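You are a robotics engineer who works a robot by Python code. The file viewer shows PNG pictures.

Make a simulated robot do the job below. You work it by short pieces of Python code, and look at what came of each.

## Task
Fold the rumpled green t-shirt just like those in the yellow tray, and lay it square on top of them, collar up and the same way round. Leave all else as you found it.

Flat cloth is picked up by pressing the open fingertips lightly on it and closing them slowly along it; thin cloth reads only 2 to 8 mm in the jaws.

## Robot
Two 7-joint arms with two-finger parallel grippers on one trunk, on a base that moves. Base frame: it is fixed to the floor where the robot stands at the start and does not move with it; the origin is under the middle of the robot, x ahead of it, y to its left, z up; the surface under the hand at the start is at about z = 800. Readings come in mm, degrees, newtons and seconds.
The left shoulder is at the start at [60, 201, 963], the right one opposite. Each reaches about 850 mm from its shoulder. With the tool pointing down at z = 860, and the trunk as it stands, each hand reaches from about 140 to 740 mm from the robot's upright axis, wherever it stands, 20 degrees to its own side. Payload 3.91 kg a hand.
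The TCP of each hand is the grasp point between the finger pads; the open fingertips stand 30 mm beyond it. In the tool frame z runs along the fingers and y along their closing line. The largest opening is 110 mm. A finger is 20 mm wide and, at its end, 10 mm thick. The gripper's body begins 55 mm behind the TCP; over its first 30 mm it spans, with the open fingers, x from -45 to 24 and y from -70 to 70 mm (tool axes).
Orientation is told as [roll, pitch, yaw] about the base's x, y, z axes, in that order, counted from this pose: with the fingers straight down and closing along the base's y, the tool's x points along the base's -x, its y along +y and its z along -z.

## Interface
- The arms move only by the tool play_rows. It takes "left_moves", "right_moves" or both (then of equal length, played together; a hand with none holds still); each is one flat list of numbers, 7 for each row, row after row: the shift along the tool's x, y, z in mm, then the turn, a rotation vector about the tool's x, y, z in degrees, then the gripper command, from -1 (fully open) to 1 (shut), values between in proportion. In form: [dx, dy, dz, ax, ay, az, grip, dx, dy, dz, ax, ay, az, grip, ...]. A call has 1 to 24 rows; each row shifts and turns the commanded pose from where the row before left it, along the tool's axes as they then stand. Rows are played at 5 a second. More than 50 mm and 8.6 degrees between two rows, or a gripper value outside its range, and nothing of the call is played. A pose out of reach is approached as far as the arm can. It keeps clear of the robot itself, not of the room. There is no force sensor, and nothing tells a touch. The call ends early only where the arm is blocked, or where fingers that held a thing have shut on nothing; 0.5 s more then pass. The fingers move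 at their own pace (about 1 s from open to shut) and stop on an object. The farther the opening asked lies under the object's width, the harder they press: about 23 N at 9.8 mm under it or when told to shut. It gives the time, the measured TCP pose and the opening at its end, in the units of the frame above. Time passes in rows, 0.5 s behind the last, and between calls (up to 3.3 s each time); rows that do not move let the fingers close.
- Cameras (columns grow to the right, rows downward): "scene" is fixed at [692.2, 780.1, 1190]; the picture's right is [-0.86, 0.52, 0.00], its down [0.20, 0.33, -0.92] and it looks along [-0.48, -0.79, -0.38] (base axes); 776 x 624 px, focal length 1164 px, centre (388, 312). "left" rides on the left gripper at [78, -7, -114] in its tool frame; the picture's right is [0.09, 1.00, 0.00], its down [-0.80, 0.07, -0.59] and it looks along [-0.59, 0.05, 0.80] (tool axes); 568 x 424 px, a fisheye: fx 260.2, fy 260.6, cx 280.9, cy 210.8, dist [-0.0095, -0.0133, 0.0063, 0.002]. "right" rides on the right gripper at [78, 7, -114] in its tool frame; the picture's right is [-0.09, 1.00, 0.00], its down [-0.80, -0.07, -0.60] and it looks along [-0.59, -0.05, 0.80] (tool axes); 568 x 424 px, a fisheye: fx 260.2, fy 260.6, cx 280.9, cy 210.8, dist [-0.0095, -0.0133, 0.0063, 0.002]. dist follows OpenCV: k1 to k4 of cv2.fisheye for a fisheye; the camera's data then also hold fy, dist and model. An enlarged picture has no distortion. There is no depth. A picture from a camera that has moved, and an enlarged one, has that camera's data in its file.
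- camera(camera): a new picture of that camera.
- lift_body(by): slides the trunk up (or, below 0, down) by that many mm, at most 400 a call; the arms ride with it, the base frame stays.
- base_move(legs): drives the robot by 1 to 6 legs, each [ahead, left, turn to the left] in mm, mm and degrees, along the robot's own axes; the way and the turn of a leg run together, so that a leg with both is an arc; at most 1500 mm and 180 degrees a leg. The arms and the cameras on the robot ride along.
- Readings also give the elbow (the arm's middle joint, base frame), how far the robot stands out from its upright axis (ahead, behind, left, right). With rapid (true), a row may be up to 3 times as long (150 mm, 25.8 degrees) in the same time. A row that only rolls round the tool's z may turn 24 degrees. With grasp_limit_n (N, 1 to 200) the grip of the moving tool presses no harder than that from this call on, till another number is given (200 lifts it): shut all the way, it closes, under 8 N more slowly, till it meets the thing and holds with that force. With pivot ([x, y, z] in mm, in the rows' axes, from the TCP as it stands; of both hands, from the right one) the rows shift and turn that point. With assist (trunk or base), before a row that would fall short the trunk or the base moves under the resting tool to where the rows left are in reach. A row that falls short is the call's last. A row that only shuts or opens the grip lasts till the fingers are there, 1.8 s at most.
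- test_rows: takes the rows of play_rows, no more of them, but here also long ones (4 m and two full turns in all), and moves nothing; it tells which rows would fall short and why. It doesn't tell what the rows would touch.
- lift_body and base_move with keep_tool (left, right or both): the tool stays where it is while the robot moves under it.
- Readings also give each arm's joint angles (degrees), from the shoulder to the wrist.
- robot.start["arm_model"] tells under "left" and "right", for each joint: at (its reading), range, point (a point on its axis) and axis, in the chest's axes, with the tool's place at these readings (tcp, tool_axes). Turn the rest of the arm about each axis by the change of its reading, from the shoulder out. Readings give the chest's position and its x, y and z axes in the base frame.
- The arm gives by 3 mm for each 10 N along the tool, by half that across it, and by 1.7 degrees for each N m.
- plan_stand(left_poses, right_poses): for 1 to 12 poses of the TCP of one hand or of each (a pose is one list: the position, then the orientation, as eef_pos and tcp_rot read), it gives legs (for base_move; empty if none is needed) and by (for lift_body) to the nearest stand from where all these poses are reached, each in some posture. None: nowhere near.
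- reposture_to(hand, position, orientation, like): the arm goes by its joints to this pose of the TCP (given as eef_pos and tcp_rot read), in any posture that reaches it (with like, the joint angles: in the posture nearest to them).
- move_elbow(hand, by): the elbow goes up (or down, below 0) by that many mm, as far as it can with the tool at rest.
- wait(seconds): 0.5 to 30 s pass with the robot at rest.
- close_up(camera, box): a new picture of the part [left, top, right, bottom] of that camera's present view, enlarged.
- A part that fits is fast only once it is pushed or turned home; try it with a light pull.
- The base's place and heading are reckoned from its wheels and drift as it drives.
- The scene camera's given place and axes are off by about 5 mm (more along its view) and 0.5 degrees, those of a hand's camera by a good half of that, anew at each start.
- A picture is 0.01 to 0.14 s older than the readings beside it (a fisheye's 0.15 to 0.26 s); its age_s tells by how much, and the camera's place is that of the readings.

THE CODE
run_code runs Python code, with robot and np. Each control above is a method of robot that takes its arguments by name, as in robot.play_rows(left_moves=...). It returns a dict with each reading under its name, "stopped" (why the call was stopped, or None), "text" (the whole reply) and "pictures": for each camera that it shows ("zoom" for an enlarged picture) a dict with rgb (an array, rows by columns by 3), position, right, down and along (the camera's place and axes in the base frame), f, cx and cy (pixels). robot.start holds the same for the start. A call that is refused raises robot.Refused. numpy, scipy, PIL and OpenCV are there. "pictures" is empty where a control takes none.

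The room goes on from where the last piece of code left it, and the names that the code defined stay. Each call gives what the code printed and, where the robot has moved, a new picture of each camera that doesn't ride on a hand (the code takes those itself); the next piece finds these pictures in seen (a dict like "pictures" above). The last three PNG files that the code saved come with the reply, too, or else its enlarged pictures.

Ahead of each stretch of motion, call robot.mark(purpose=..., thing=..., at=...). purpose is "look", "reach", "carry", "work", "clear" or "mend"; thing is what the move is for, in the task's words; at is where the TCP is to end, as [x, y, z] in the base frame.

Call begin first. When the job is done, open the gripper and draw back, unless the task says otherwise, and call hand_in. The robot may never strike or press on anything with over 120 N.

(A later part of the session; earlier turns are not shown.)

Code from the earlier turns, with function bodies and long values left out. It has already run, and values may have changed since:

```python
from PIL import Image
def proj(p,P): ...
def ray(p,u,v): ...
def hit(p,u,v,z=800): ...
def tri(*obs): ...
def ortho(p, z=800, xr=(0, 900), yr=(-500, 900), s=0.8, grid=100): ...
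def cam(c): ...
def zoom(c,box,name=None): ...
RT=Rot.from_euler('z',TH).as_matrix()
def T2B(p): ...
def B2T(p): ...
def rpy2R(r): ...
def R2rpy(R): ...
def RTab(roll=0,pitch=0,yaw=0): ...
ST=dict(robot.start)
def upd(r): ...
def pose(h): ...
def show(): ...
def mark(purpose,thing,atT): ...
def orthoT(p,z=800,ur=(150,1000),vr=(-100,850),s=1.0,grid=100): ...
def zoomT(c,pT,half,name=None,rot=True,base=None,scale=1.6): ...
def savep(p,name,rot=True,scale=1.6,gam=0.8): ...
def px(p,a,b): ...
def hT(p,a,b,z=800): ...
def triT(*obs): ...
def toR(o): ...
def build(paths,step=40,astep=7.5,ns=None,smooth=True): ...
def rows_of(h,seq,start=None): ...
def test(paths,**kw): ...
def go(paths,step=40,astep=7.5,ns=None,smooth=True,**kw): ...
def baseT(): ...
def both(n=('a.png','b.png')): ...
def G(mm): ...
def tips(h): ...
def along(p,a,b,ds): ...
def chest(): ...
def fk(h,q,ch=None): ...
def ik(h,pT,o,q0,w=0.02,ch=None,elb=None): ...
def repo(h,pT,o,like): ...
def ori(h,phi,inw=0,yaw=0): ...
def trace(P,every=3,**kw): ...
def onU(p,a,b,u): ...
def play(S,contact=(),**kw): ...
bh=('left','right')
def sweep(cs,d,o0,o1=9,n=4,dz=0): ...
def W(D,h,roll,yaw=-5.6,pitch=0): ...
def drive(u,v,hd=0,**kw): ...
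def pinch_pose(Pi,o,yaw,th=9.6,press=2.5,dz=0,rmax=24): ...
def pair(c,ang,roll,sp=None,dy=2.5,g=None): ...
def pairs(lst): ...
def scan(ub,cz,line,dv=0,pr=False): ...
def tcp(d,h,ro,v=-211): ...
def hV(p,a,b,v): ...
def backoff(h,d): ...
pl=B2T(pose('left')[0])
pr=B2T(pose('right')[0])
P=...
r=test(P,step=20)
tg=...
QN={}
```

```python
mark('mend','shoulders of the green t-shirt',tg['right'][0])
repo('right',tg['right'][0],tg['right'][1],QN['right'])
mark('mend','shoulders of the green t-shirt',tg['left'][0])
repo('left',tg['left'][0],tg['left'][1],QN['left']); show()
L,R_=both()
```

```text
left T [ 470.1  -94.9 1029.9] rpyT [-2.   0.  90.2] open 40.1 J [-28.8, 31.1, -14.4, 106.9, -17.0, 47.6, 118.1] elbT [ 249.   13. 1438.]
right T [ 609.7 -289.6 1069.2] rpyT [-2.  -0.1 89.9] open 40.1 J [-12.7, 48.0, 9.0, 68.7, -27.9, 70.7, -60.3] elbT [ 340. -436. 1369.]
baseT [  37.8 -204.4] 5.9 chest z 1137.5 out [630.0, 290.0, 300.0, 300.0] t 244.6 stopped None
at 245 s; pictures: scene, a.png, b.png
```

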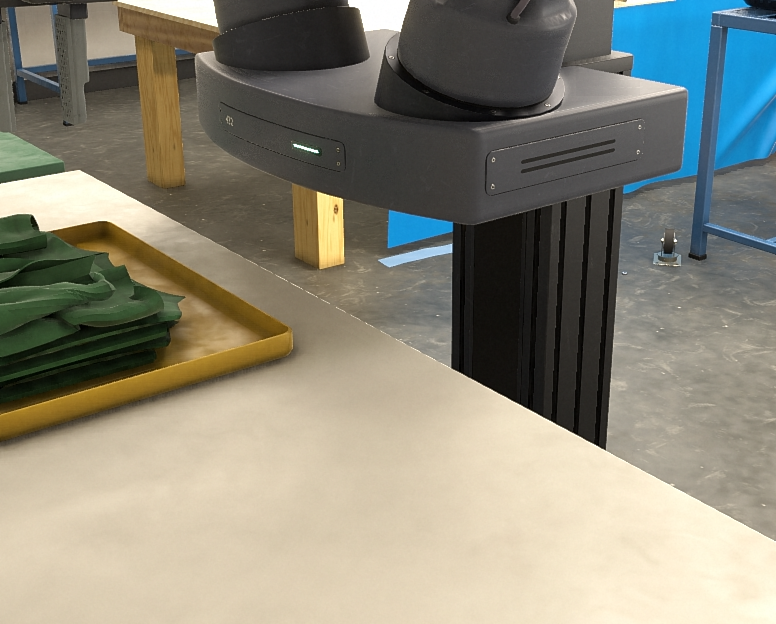

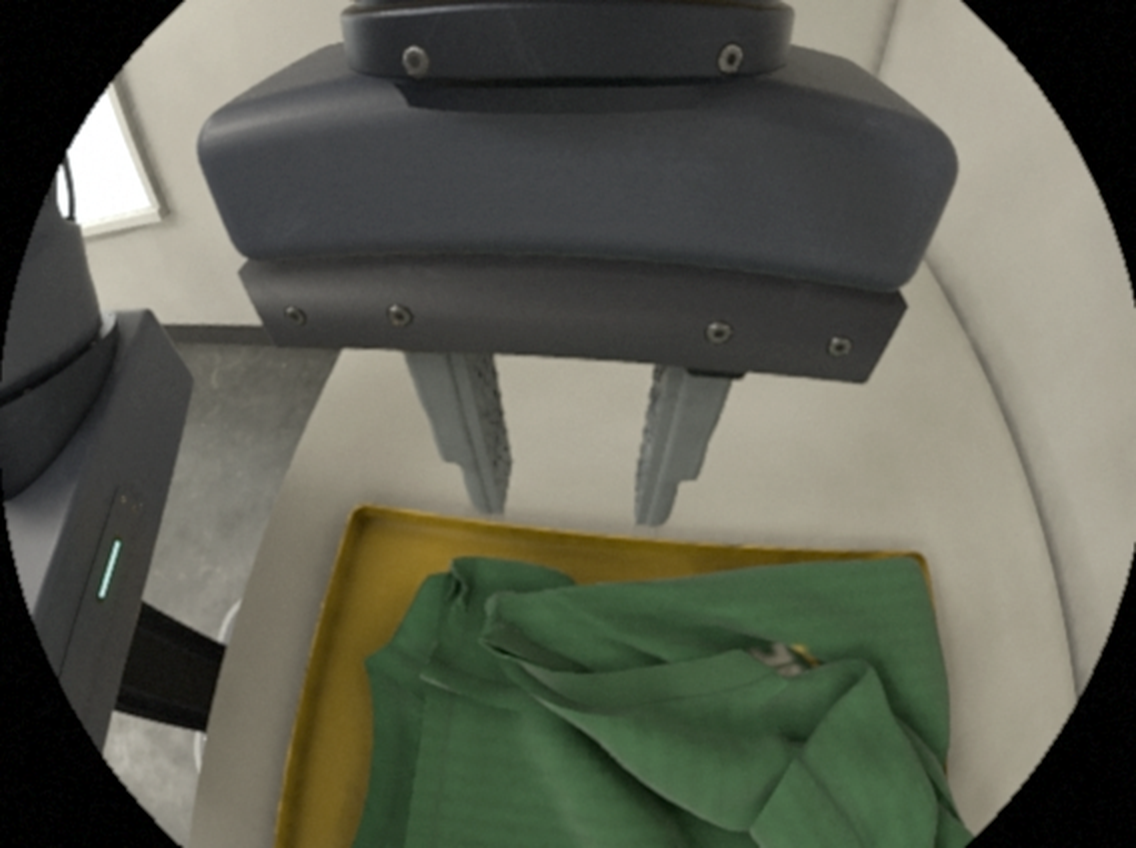

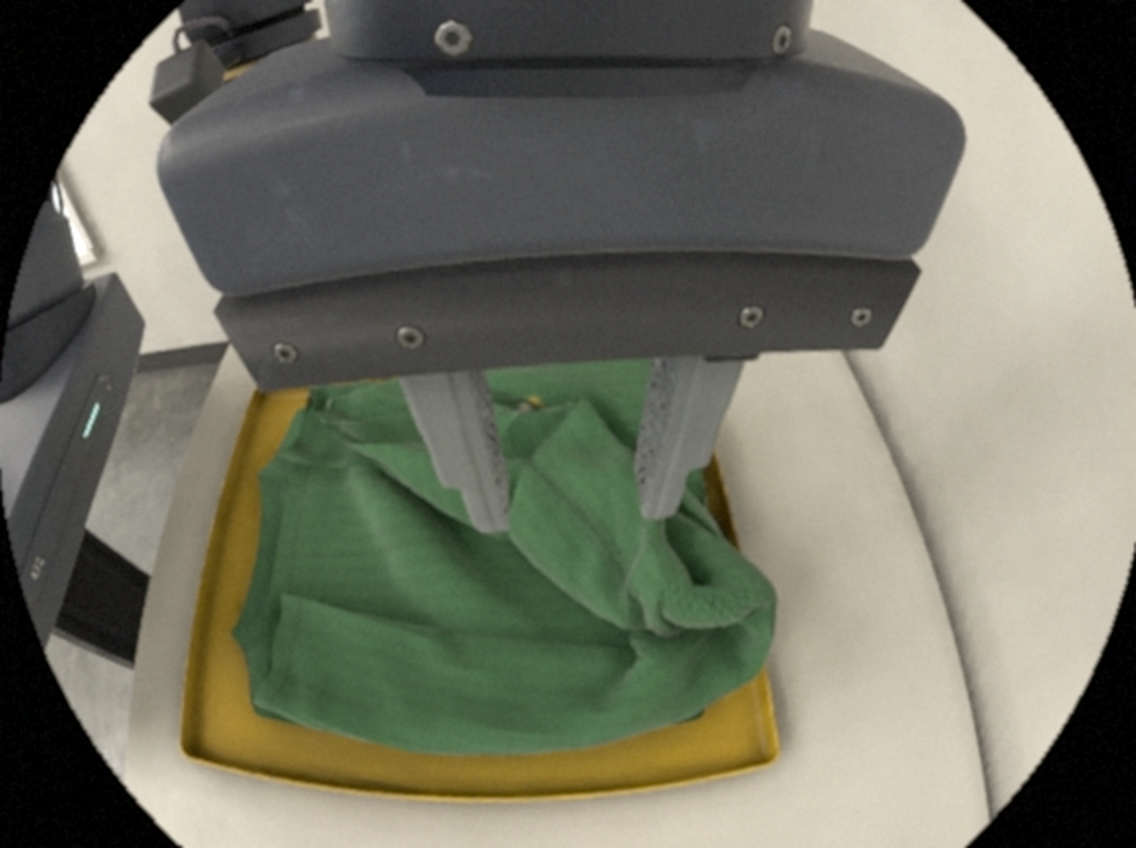

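```python
L=cam('left');R_=cam('right')
zl=zoom('left',[80,0,370,170]); savep(zl,'a.png',True,2.0,0.65)
zr=zoom('right',[170,40,440,250]); savep(zr,'b.png',True,2.0,0.65)
a=orthoT(L,860,(330,830),(-410,-10),1.7,50); b=orthoT(R_,860,(330,830),(-410,-10),1.7,50)
im=Image.new('RGB',(a.width*2,a.height)); im.paste(a,(0,0)); im.paste(b,(a.width,0)); im.save('c.png')
```

```text
at 245 s; pictures: a.png, b.png, c.png
```

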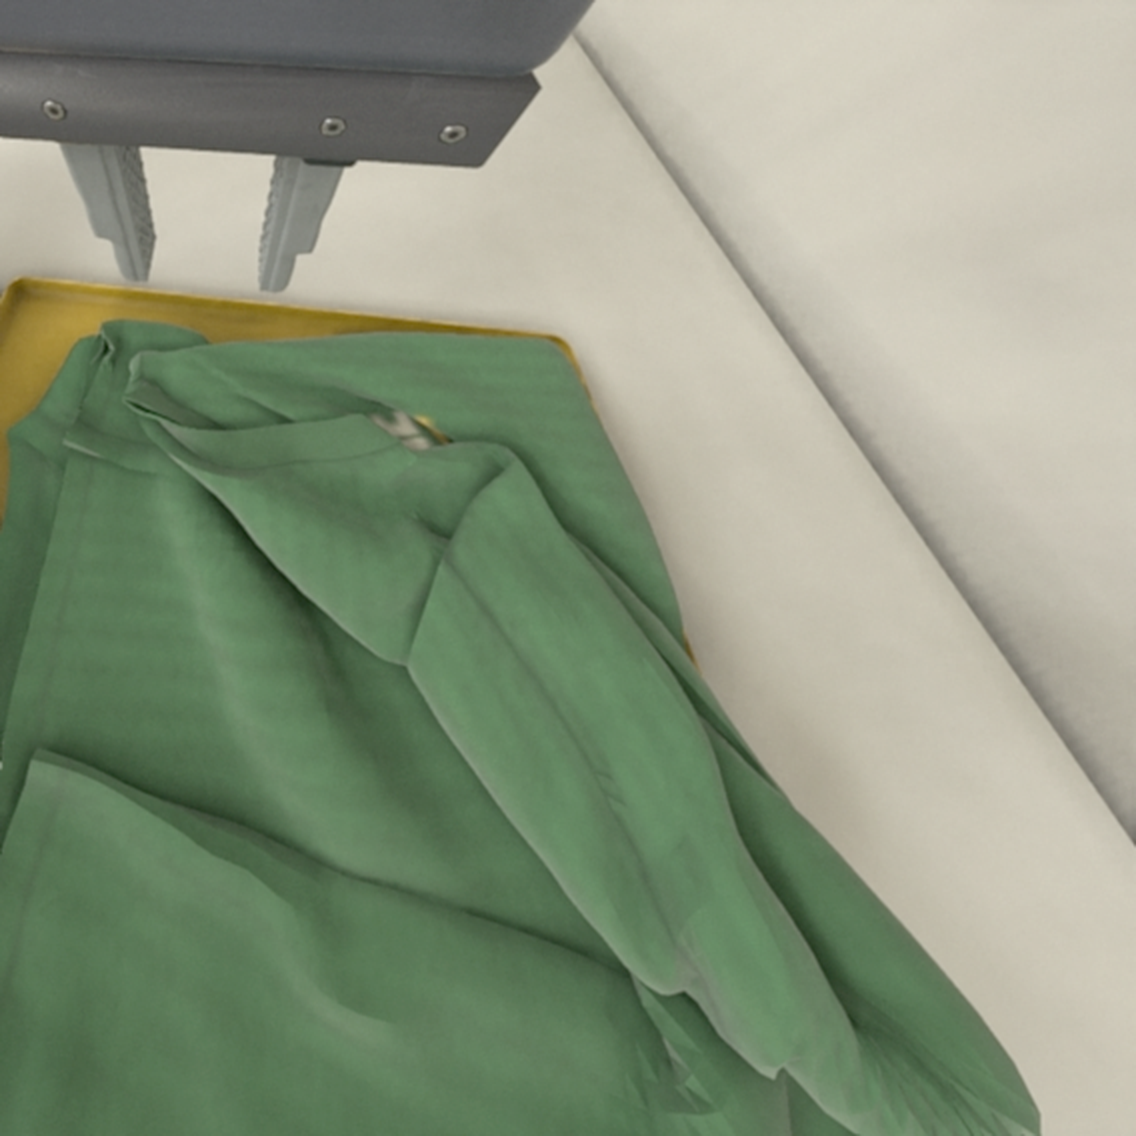

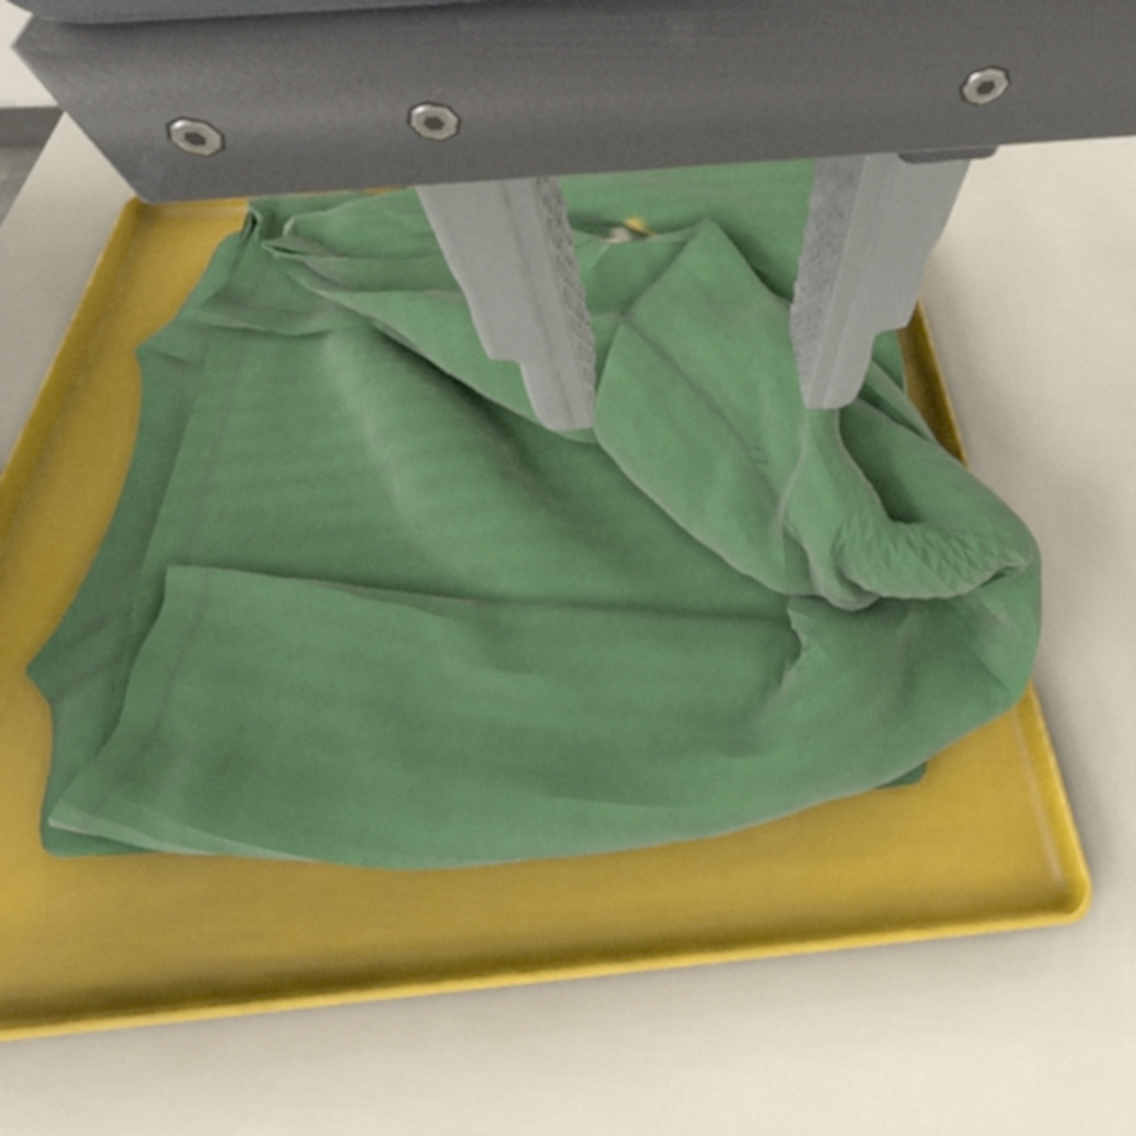

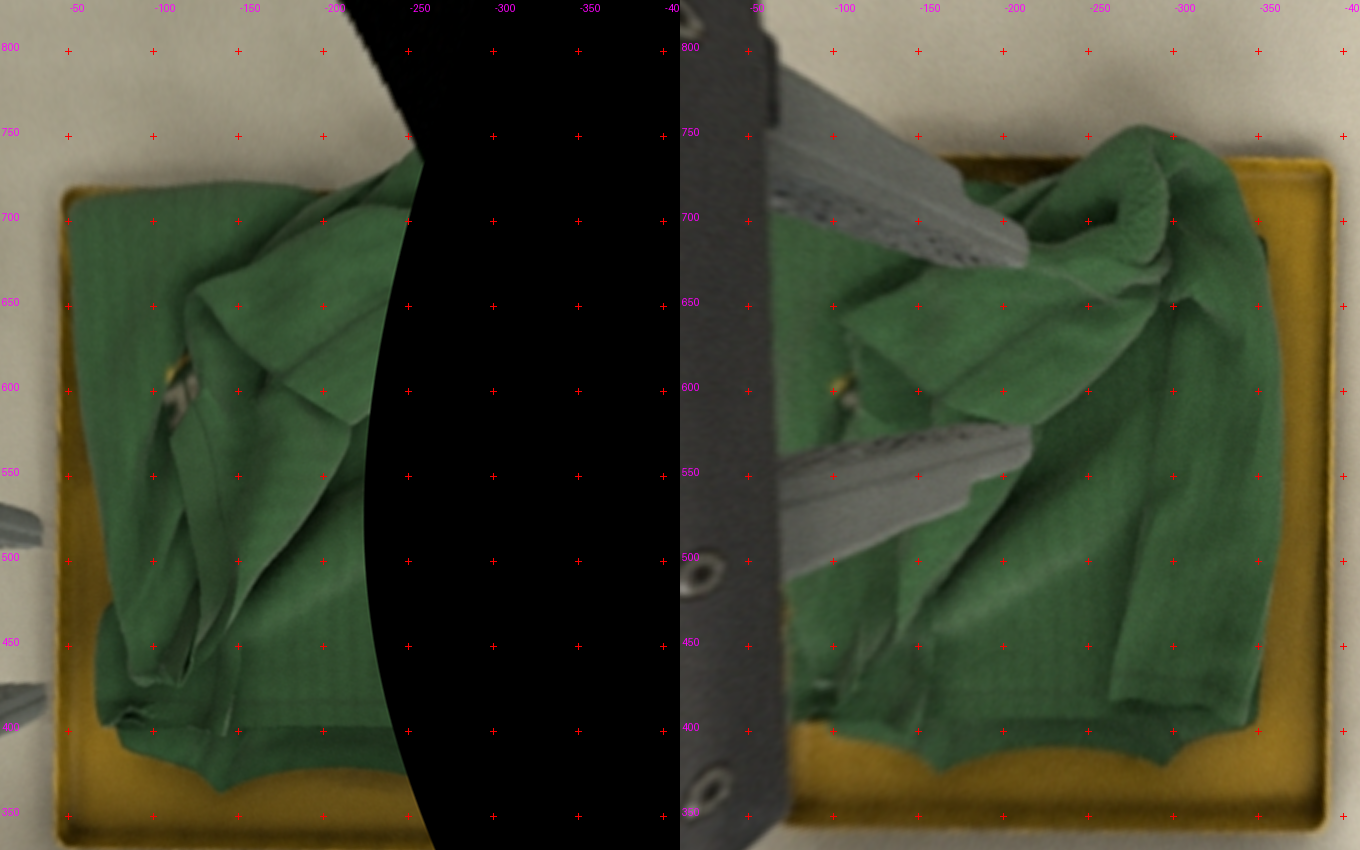

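```python
for nm,a,b in [('R corner',(506,449),(710,220)),('seam at shoulder',(446,545),(622,318)),('print yellow',(422,421),(637,224)),('print white',(412,443),(620,238)),('L corner',(138,357),(291,220)),('L tip',(126,402),(269,246)),('hem left corner',(103,326),(250,208)),('left flap hem',(66,441),(197,318)),('right flap hem',(33,757),(168,568)),('seam mark',(603,774),(760,452))]:
    print(nm,triT((zl,*a),(zr,*b)))
z1=zoom('left',[110,55,215,125]); savep(z1,'a.png',True,2.0,0.6)
z2=zoom('left',[280,70,370,160]); savep(z2,'b.png',True,2.0,0.6)
z3=zoom('right',[235,175,325,245]); savep(z3,'c.png',True,2.0,0.6)
zlE,zrE=zl,zr
```

```text
R corner (array([ 637.8, -125.8,  888.1]), array([0.2, 0.2]))
seam at shoulder (array([ 596.2, -171.6,  881.4]), array([2.9, 2.9]))
print yellow (array([ 603.2, -112.7,  871.8]), array([0.2, 0.2]))
print white (array([ 593.9, -125.1,  876. ]), array([0.9, 0.9]))
L corner (array([430.4, -91.4, 863.2]), array([1.4, 1.4]))
L tip (array([ 431.3, -121.1,  879. ]), array([0.5, 0.5]))
hem left corner (array([399.7, -68.5, 848.2]), array([1.8, 1.8]))
left flap hem (array([ 395.1, -141.5,  853.4]), array([2.3, 2.3]))
right flap hem (array([ 415.5, -259.3,  854.1]), array([1.6, 1.6]))
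seam mark (array([ 647.9, -238.4,  875.2]), array([0.3, 0.3]))
at 245 s; pictures: a.png, b.png, c.png
```

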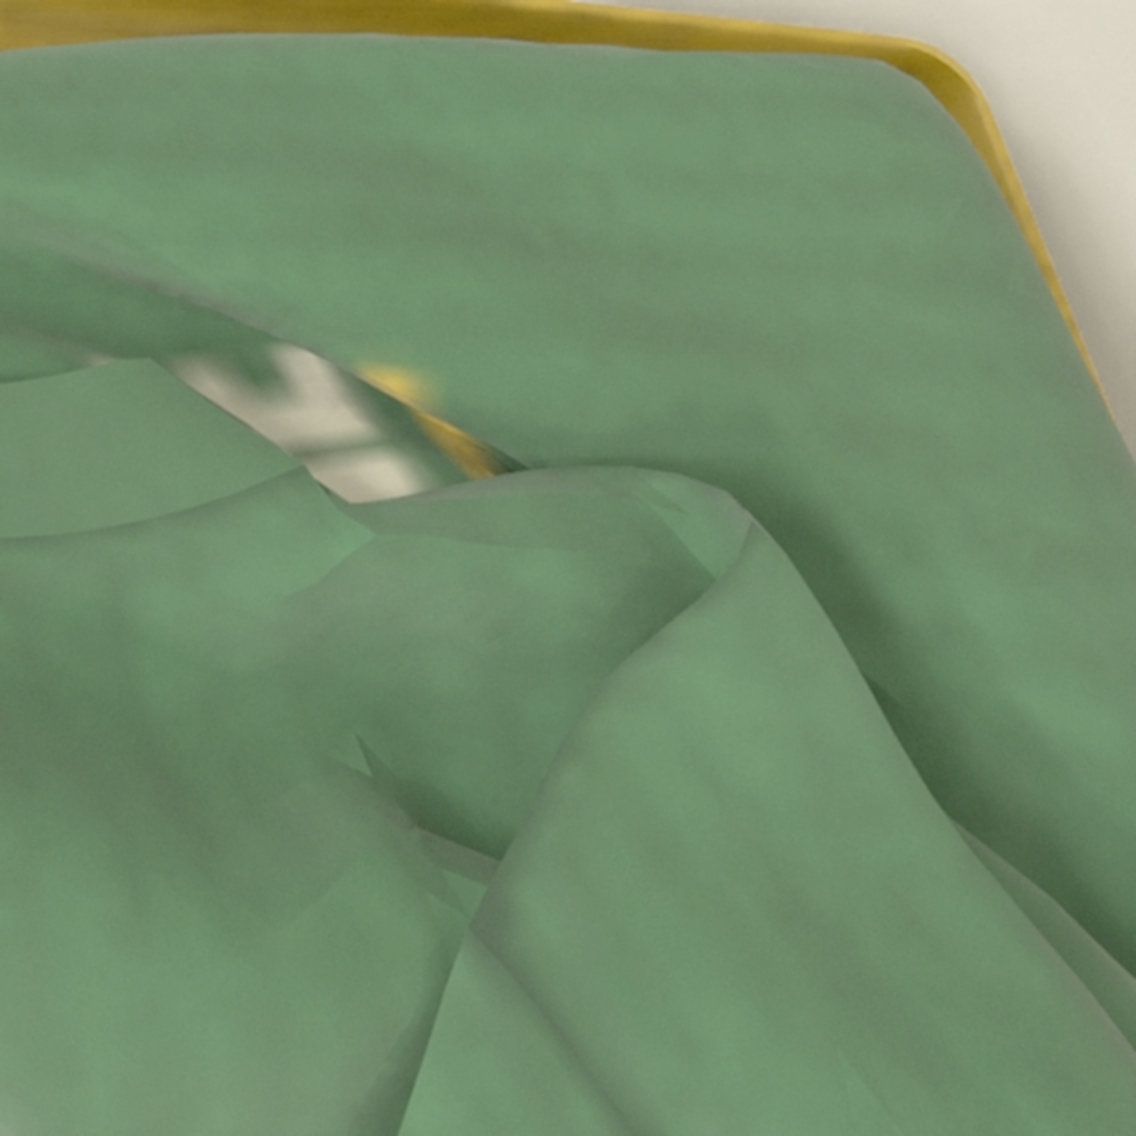

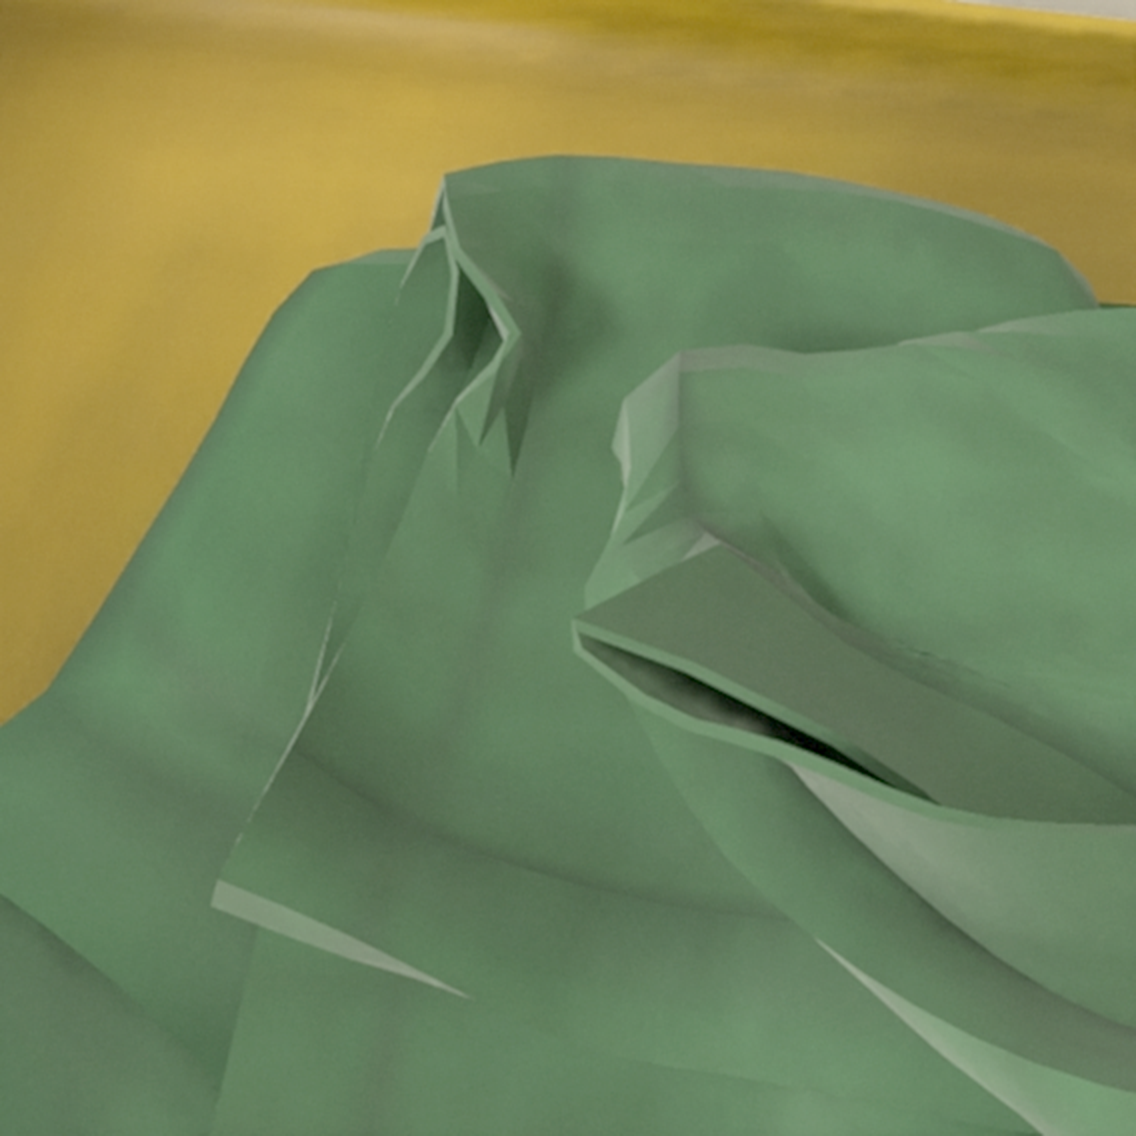

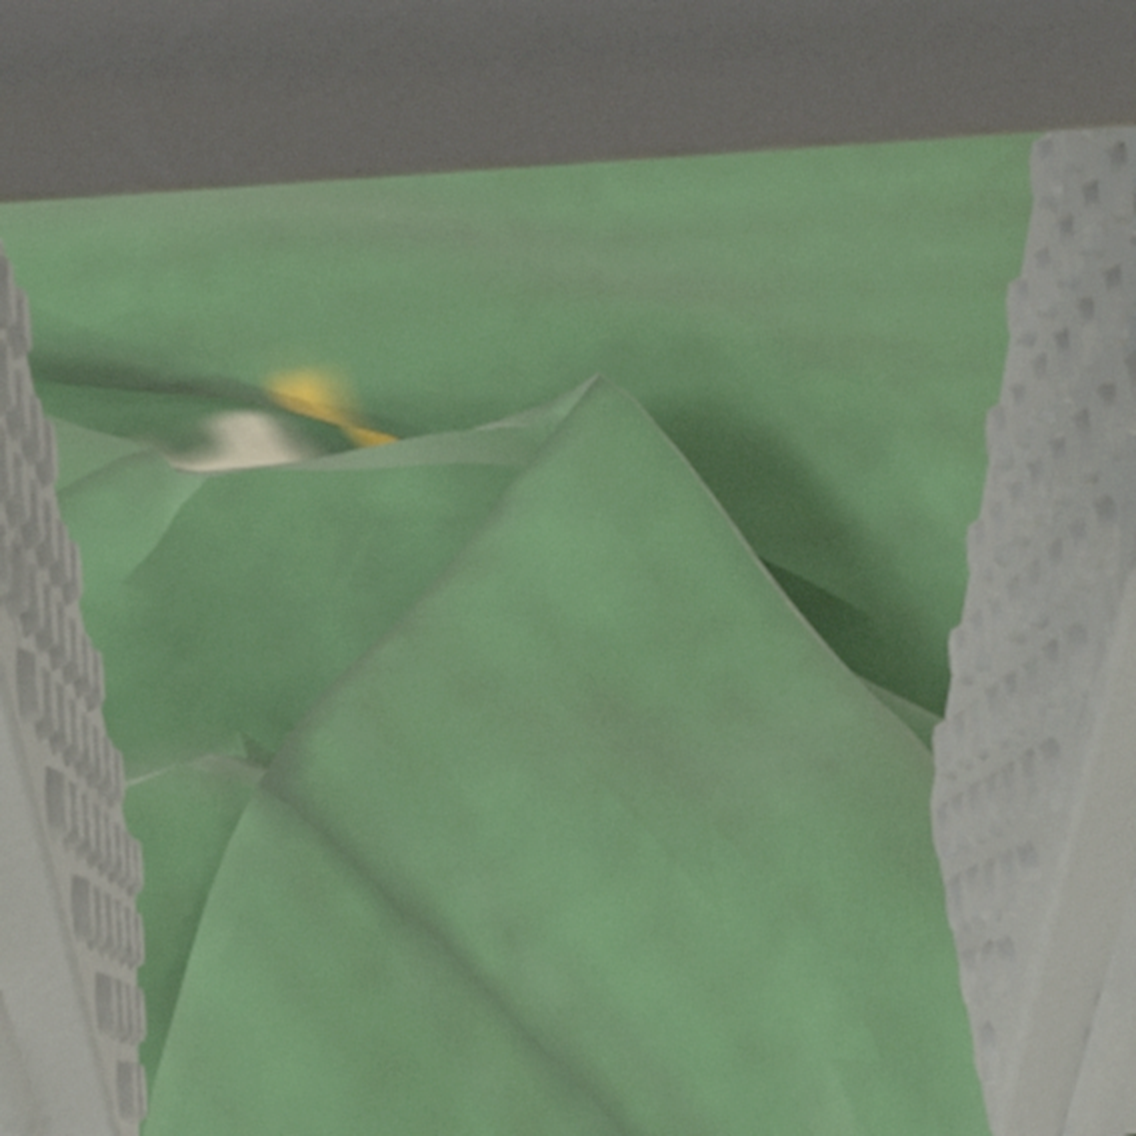

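```python
print('side edge',hT(zlE,563,530,884),hT(zrE,770,292,884),'collar base',hT(zlE,421,450,884))
PA={'left':[([455,-100,985],[-8,0,90],G(46)),([432,-103,935],[-12,0,90],G(46))],
    'right':[([622,-215,1020],[-4,0,140],G(46)),([628,-132,958],[-10,0,186],G(46))]}
trace(PA,every=2,astep=8.4); r=test(PA,astep=8.4)
```

```text
side edge [ 657.4 -158.7  884. ] [ 661.4 -166.2  884. ] collar base [ 593.7 -130.   884. ]
left
   [ 465.  -97. 1015.] [-30  32 -15 110 -18  42 120] 0.0 [ 253.    8. 1437.]
   [ 460.  -98. 1000.] [-31  33 -17 113 -20  37 122] 0.0 [2.550e+02 1.000e+00 1.436e+03]
   [ 455. -100.  985.] [-32  34 -18 116 -22  31 125] 0.0 [ 259.   -8. 1435.]
   [ 448. -101.  969.] [-34  36 -20 118 -24  26 127] 0.0 [ 264.  -20. 1432.]
   [ 440. -102.  952.] [-36  39 -23 121 -25  20 130] 0.0 [ 269.  -35. 1428.]
   [ 432. -103.  935.] [-38  42 -26 124 -26  13 132] 0.0 [ 274.  -55. 1422.]
right
   [ 614. -265. 1053.] [-12  52  12  67 -30  70 -74] 0.0 [ 355. -429. 1354.]
   [ 619. -240. 1037.] [-12  55  16  65 -33  69 -88] 0.0 [ 368. -421. 1338.]
   [ 622. -215. 1020.] [ -12   59   19   63  -36   68 -102] 0.0 [ 381. -412. 1320.]
   [ 624. -188. 1000.] [ -12   64   22   60  -37   67 -115] 0.0 [ 393. -404. 1299.]
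   [ 626. -160.  979.] [ -12   69   26   56  -39   67 -130] 0.0 [ 405. -392. 1274.]
   [ 628. -132.  958.] [ -12   75   29   50  -40   68 -145] 0.0 [ 415. -375. 1245.]
12 rows; every row is in reach
at 245 s; pictures: scene
```

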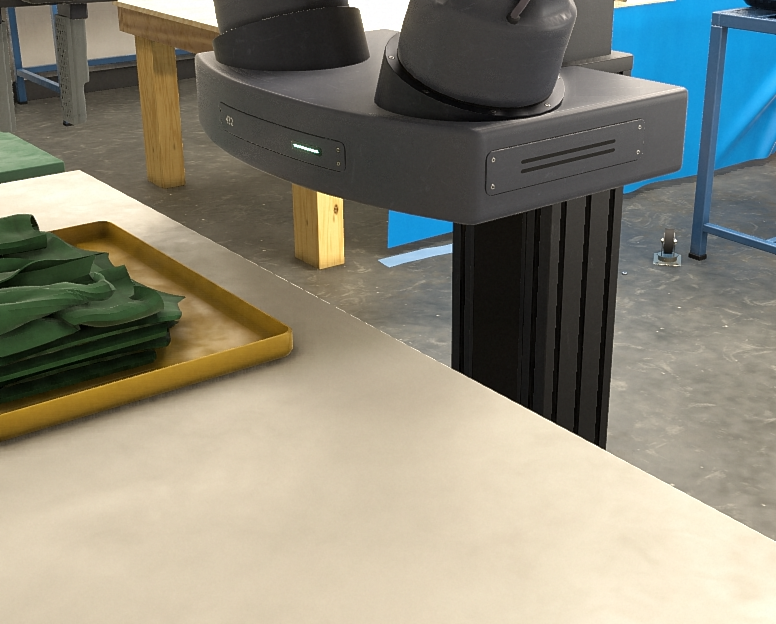

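```python
def scoop(Po,o,r,yaw,outer=-1):
    # Po: inner tip edge of the outer finger; outer=-1: the -y finger is the outer one
    Rm=rpy2R([r,0,yaw]); return np.array(Po,float)-outer*Rm[:,1]*o/2-Rm[:,2]*30,[r,0,yaw]
print(scoop([631,-112,871],32,38,180),scoop([631,-146,870],32,38,180))
for sh in ([0,130,0],[20,160,0],[0,190,0]):
    print('shift',sh); q=ST['right_joint angles']
    for p,o in [([610+sh[0],-290+sh[1],1070],[-2,0,90]),([625,-110,1000],[18,0,140]),([631,-95,940],[36,0,178]),scoop([631,-112,871],32,38,180),scoop([631,-146,870],32,38,180),([620,-170,960],[15,0,170]),([580,-260,990],[0,0,130]),([500,-320,970],[-5,0,100]),([440,-330,930],[-10,0,90]),([395,-332,882],[-15,0,90])]:
        q,e,el=ik('right',np.array(p)-sh,o,q); print('   ',np.round(p),q.round(),e,el+sh)
    q=ST['left_joint angles']
    for p,o in [([470+sh[0],-95+sh[1],1030],[-2,0,90]),([450,-50,980],[-10,0,90]),([432,-103,885],[-20,0,90]),([430,-110,930],[-10,0,90]),([385,-112,882],[-15,0,90])]:
        q,e,el=ik('left',np.array(p)-sh,o,q); print('  L',np.round(p),q.round(),e,el+sh)
```

```text
(array([ 631.        , -106.1383278 ,  904.49090621]), [38, 0, 180]) (array([ 631.        , -140.1383278 ,  903.49090621]), [38, 0, 180])
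shift [0, 130, 0]
    [ 610 -160 1070] [-13.  48.   9.  68. -28.  71. -60.] 0.0 [ 343. -306. 1368.]
    [ 625 -110 1000] [ -18.   74.   11.   39.  -36.   95. -108.] 0.0 [ 405. -219. 1262.]
    [631 -95 940] [ -26.   86.    4.   35.  -51.   94. -137.] 0.0 [ 400. -150. 1211.]
    [ 631. -106.  904.] [ -25.   88.    3.   36.  -53.   91. -137.] 0.0 [ 403. -150. 1194.]
    [ 631. -140.  903.] [ -22.   84.    2.   44.  -54.   87. -136.] 0.0 [ 408. -174. 1214.]
    [ 620 -170  960] [ -12.   64.   10.   62.  -43.   75. -132.] 0.0 [ 396. -273. 1295.]
    [ 580 -260  990] [  -0.   45.    7.   83.  -30.   58. -108.] 0.0 [ 336. -361. 1362.]
    [ 500 -320  970] [  1.  33.  -4. 106. -28.  38. -84.] 0.0 [ 279. -380. 1404.]
    [ 440 -330  930] [ -7.  32. -19. 123. -31.  16. -71.] 0.0 [ 275. -358. 1414.]
    [ 395 -332  882] [-14.  42. -33. 134. -26. -11. -75.] 0.0 [ 317. -317. 1391.]
  L [ 470   35 1030] [-29.  31. -14. 107. -17.  48. 118.] 0.0 [ 251.  142. 1438.]
  L [450 -50 980] [-44.  42. -19. 112. -19.  30. 135.] 0.0 [ 258.   61. 1428.]
  L [ 432 -103  885] [-62.  65. -30. 114. -12.   5. 146.] 0.0 [ 242.  -82. 1365.]
  L [ 430 -110  930] [-53.  54. -22. 109. -10.  24. 137.] 0.0 [ 261.  -18. 1398.]
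  L [ 385 -112  882] [-64.  63. -26. 118.  -6.   7. 144.] 0.0 [ 230.  -81. 1373.]
shift [20, 160, 0]
    [ 630 -130 1070] [-13.  48.   9.  68. -28.  71. -60.] 0.0 [ 363. -276. 1368.]
    [ 625 -110 1000] [ -15.   66.   12.   52.  -37.   89. -106.] 0.0 [ 416. -223. 1291.]
    [631 -95 940] [ -23.   78.    6.   50.  -54.   89. -132.] 0.0 [ 421. -153. 1246.]
    [ 631. -106.  904.] [ -22.   81.    5.   52.  -56.   86. -131.] 0.0 [ 427. -151. 1228.]
    [ 631. -140.  903.] [ -19.   78.    4.   57.  -57.   82. -131.] 0.0 [ 429. -173. 1241.]
    [ 620 -170  960] [  -8.   60.   12.   71.  -46.   72. -131.] 0.0 [ 406. -273. 1311.]
    [ 580 -260  990] [   5.   41.    9.   88.  -32.   56. -108.] 0.0 [ 339. -355. 1369.]
    [ 500 -320  970] [  7.  29.  -2. 110. -30.  37. -86.] 0.0 [ 280. -372. 1407.]
    [ 440 -330  930] [  0.  28. -17. 125. -35.  15. -73.] 0.0 [ 278. -353. 1416.]
    [ 395 -332  882] [ -6.  39. -33. 136. -29. -13. -80.] 0.0 [ 328. -320. 1392.]
  L [ 490   65 1030] [-29.  31. -14. 107. -17.  48. 118.] 0.0 [ 271.  172. 1438.]
  L [450 -50 980] [-50.  43. -19. 112. -18.  30. 140.] 0.0 [ 267.   70. 1429.]
  L [ 432 -103  885] [-67.  66. -29. 113. -12.   7. 152.] 0.0 [ 239.  -69. 1362.]
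  L [ 430 -110  930] [-58.  56. -21. 108. -10.  25. 142.] 0.0 [ 266.   -6. 1397.]
  L [ 385 -112  882] [-69.  65. -25. 116.  -6.  10. 150.] 0.0 [ 227.  -67. 1370.]
shift [0, 190, 0]
    [ 610 -100 1070] [-13.  48.   9.  68. -28.  71. -60.] 0.0 [ 343. -246. 1368.]
    [ 625 -110 1000] [ -12.   67.   11.   48.  -37.   91. -111.] 0.0 [ 401. -203. 1282.]
    [631 -95 940] [ -20.   78.    5.   48.  -54.   88. -136.] 0.0 [ 407. -138. 1243.]
    [ 631. -106.  904.] [ -19.   81.    4.   50.  -56.   85. -135.] 0.0 [ 412. -136. 1224.]
    [ 631. -140.  903.] [ -16.   78.    3.   55.  -58.   81. -135.] 0.0 [ 414. -158. 1236.]
    [ 620 -170  960] [  -5.   60.   12.   67.  -46.   72. -136.] 0.0 [ 389. -254. 1303.]
    [ 580 -260  990] [   8.   43.    9.   83.  -31.   58. -114.] 0.0 [ 325. -334. 1359.]
    [ 500 -320  970] [ 12.  31.  -1. 104. -28.  39. -92.] 0.0 [ 267. -353. 1398.]
    [ 440 -330  930] [  8.  29. -12. 120. -32.  18. -81.] 0.0 [ 258. -345. 1407.]
    [ 395 -332  882] [  4.  36. -26. 130. -30.  -6. -85.] 0.0 [ 295. -329. 1389.]
  L [ 470   95 1030] [-29.  31. -14. 107. -17.  48. 118.] 0.0 [ 251.  202. 1438.]
  L [450 -50 980] [-49.  47. -17. 105. -17.  34. 140.] 0.0 [ 259.   83. 1417.]
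  L [ 432 -103  885] [-65.  68. -27. 106. -13.  13. 153.] 0.0 [ 229.  -42. 1353.]
  L [ 430 -110  930] [-57.  59. -19. 100. -10.  30. 143.] 0.0 [ 257.   14. 1383.]
  L [ 385 -112  882] [-67.  67. -24. 108.  -8.  15. 151.] 0.0 [ 216.  -41. 1361.]
at 245 s; pictures: none, as the robot has not moved
```

```python
mark('mend','right shoulder of the green t-shirt',[631,-92,945])
drive(38,-24,0); show()
PA={'left':[([445,115,1005],[-6,0,90],G(46)),([425,130,985],[-10,0,90],G(46))],
    'right':[([624,-98,1010],[18,0,138],G(36)),([631,-88,948],[38,0,180],G(32))]}
r=test(PA,astep=8.4)
if 'every row' in r['text']:
    ok=go(PA,astep=8.4); show()
    L,R_=both()
```

```text
left T [ 469.3   89.9 1029.8] rpyT [-2.   0.  90.5] open 40.1 J [-28.9, 31.1, -14.5, 106.9, -16.9, 47.6, 118.0] elbT [ 247.  195. 1439.]
right T [ 610.7 -103.6 1069.5] rpyT [-2.  -0.1 90.4] open 40.1 J [-12.7, 48.1, 9.0, 68.6, -27.9, 70.8, -60.3] elbT [ 343. -252. 1369.]
baseT [ 35.  -25.2] 6.5 chest z 1137.5 out [630.0, 290.0, 300.0, 300.0] t 246.5 stopped None
13 rows; every row is in reach
left T [425.2 129.4 985.6] rpyT [-10.1  -0.1  90.1] open 46.1 J [-31.4, 27.6, -22.8, 125.1, -27.0, 25.1, 123.6] elbT [ 228.  201. 1447.]
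right T [631.1 -88.5 948.5] rpyT [ 38.2  -0.2 179.7] open 31.1 J [-21.7, 78.8, 5.8, 46.8, -55.9, 90.8, -136.2] elbT [ 404. -134. 1241.]
baseT [ 34.9 -25.4] 6.4 chest z 1137.5 out [700.0, 290.0, 300.0, 290.0] t 249.6 stopped None
at 250 s; pictures: scene, a.png, b.png
```

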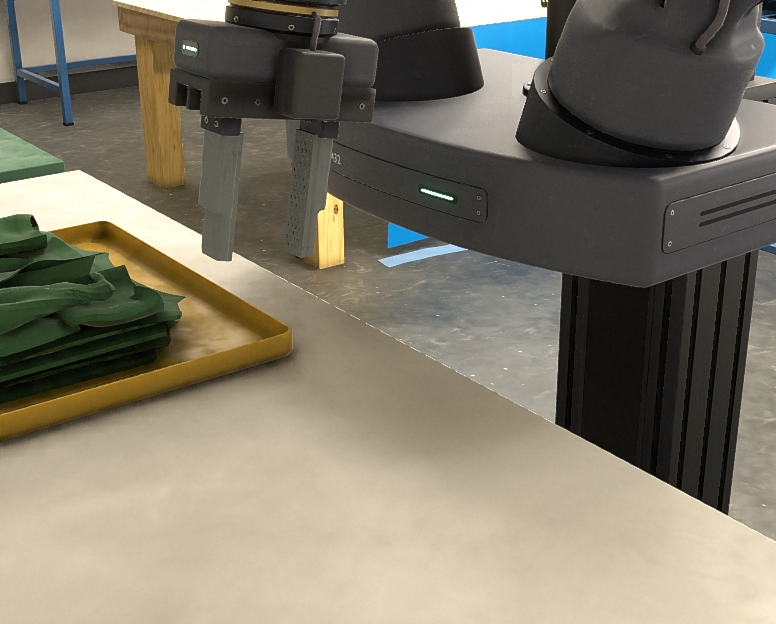

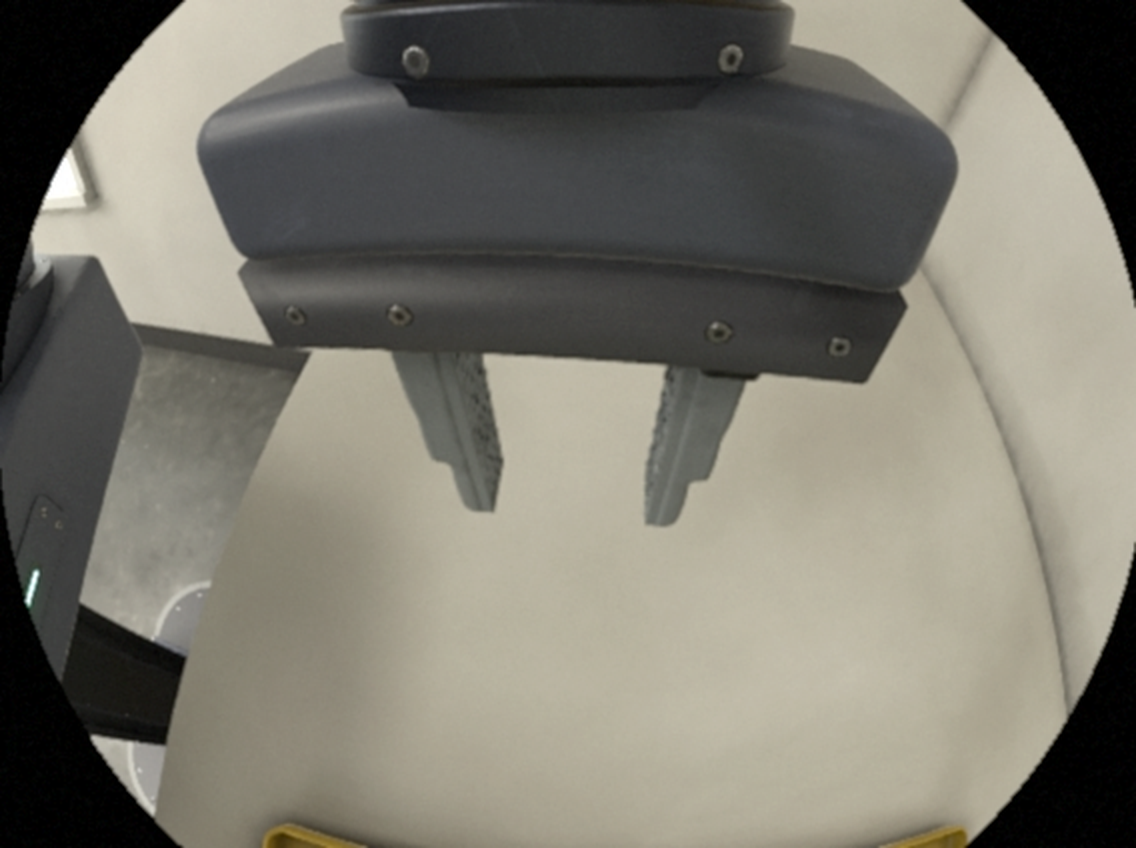

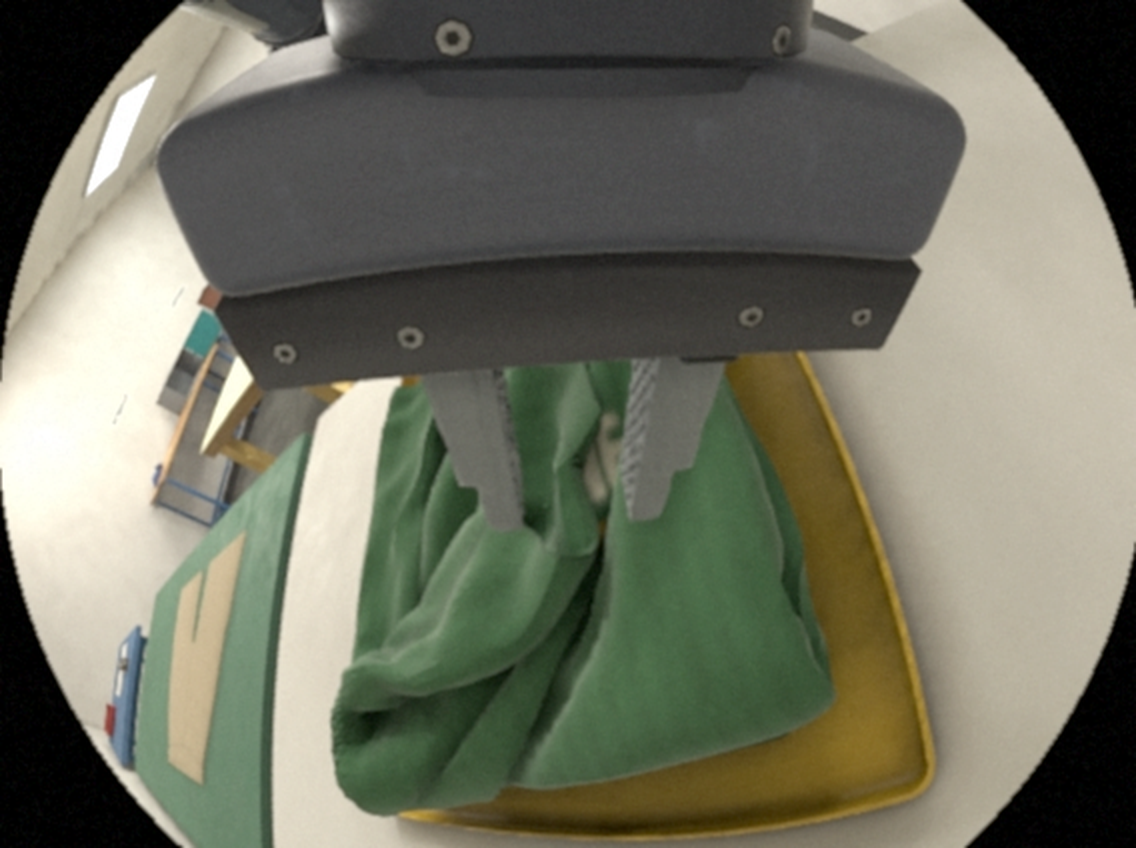

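```python
R_=cam('right'); savep(R_,'c.png',True,2)
zr=zoom('right',[225,95,335,205]); savep(zr,'a.png',True,2.0,0.6)
zr2=zoom('right',[95,5,405,240]); savep(zr2,'b.png',True,2.0,0.6)
print('tray far-left',hT(R_,930,788,818),'(was 755,-33)')
def toPx(p,T):
    uv=proj(p,T2B(T)); H,W=p['rgb'].shape[:2]
    return ((np.array([W-1,H-1])-uv)*p['_s']).round() if p['_rot'] else (uv*p['_s']).round()
for nm,T in [('corner',[637.8,-125.8,888.1]),('yellow',[603.2,-112.7,871.8]),('seam',[596,-171.6,881]),('outer tip',[631,-112,871])]: print(nm,toPx(zr,T))
```

```text
tray far-left [756.5 -33.7 818. ] (was 755,-33)
corner [654. 596.]
yellow [837. 221.]
seam [274. 351.]
outer tip [904. 516.]
at 250 s; pictures: c.png, a.png, b.png
```

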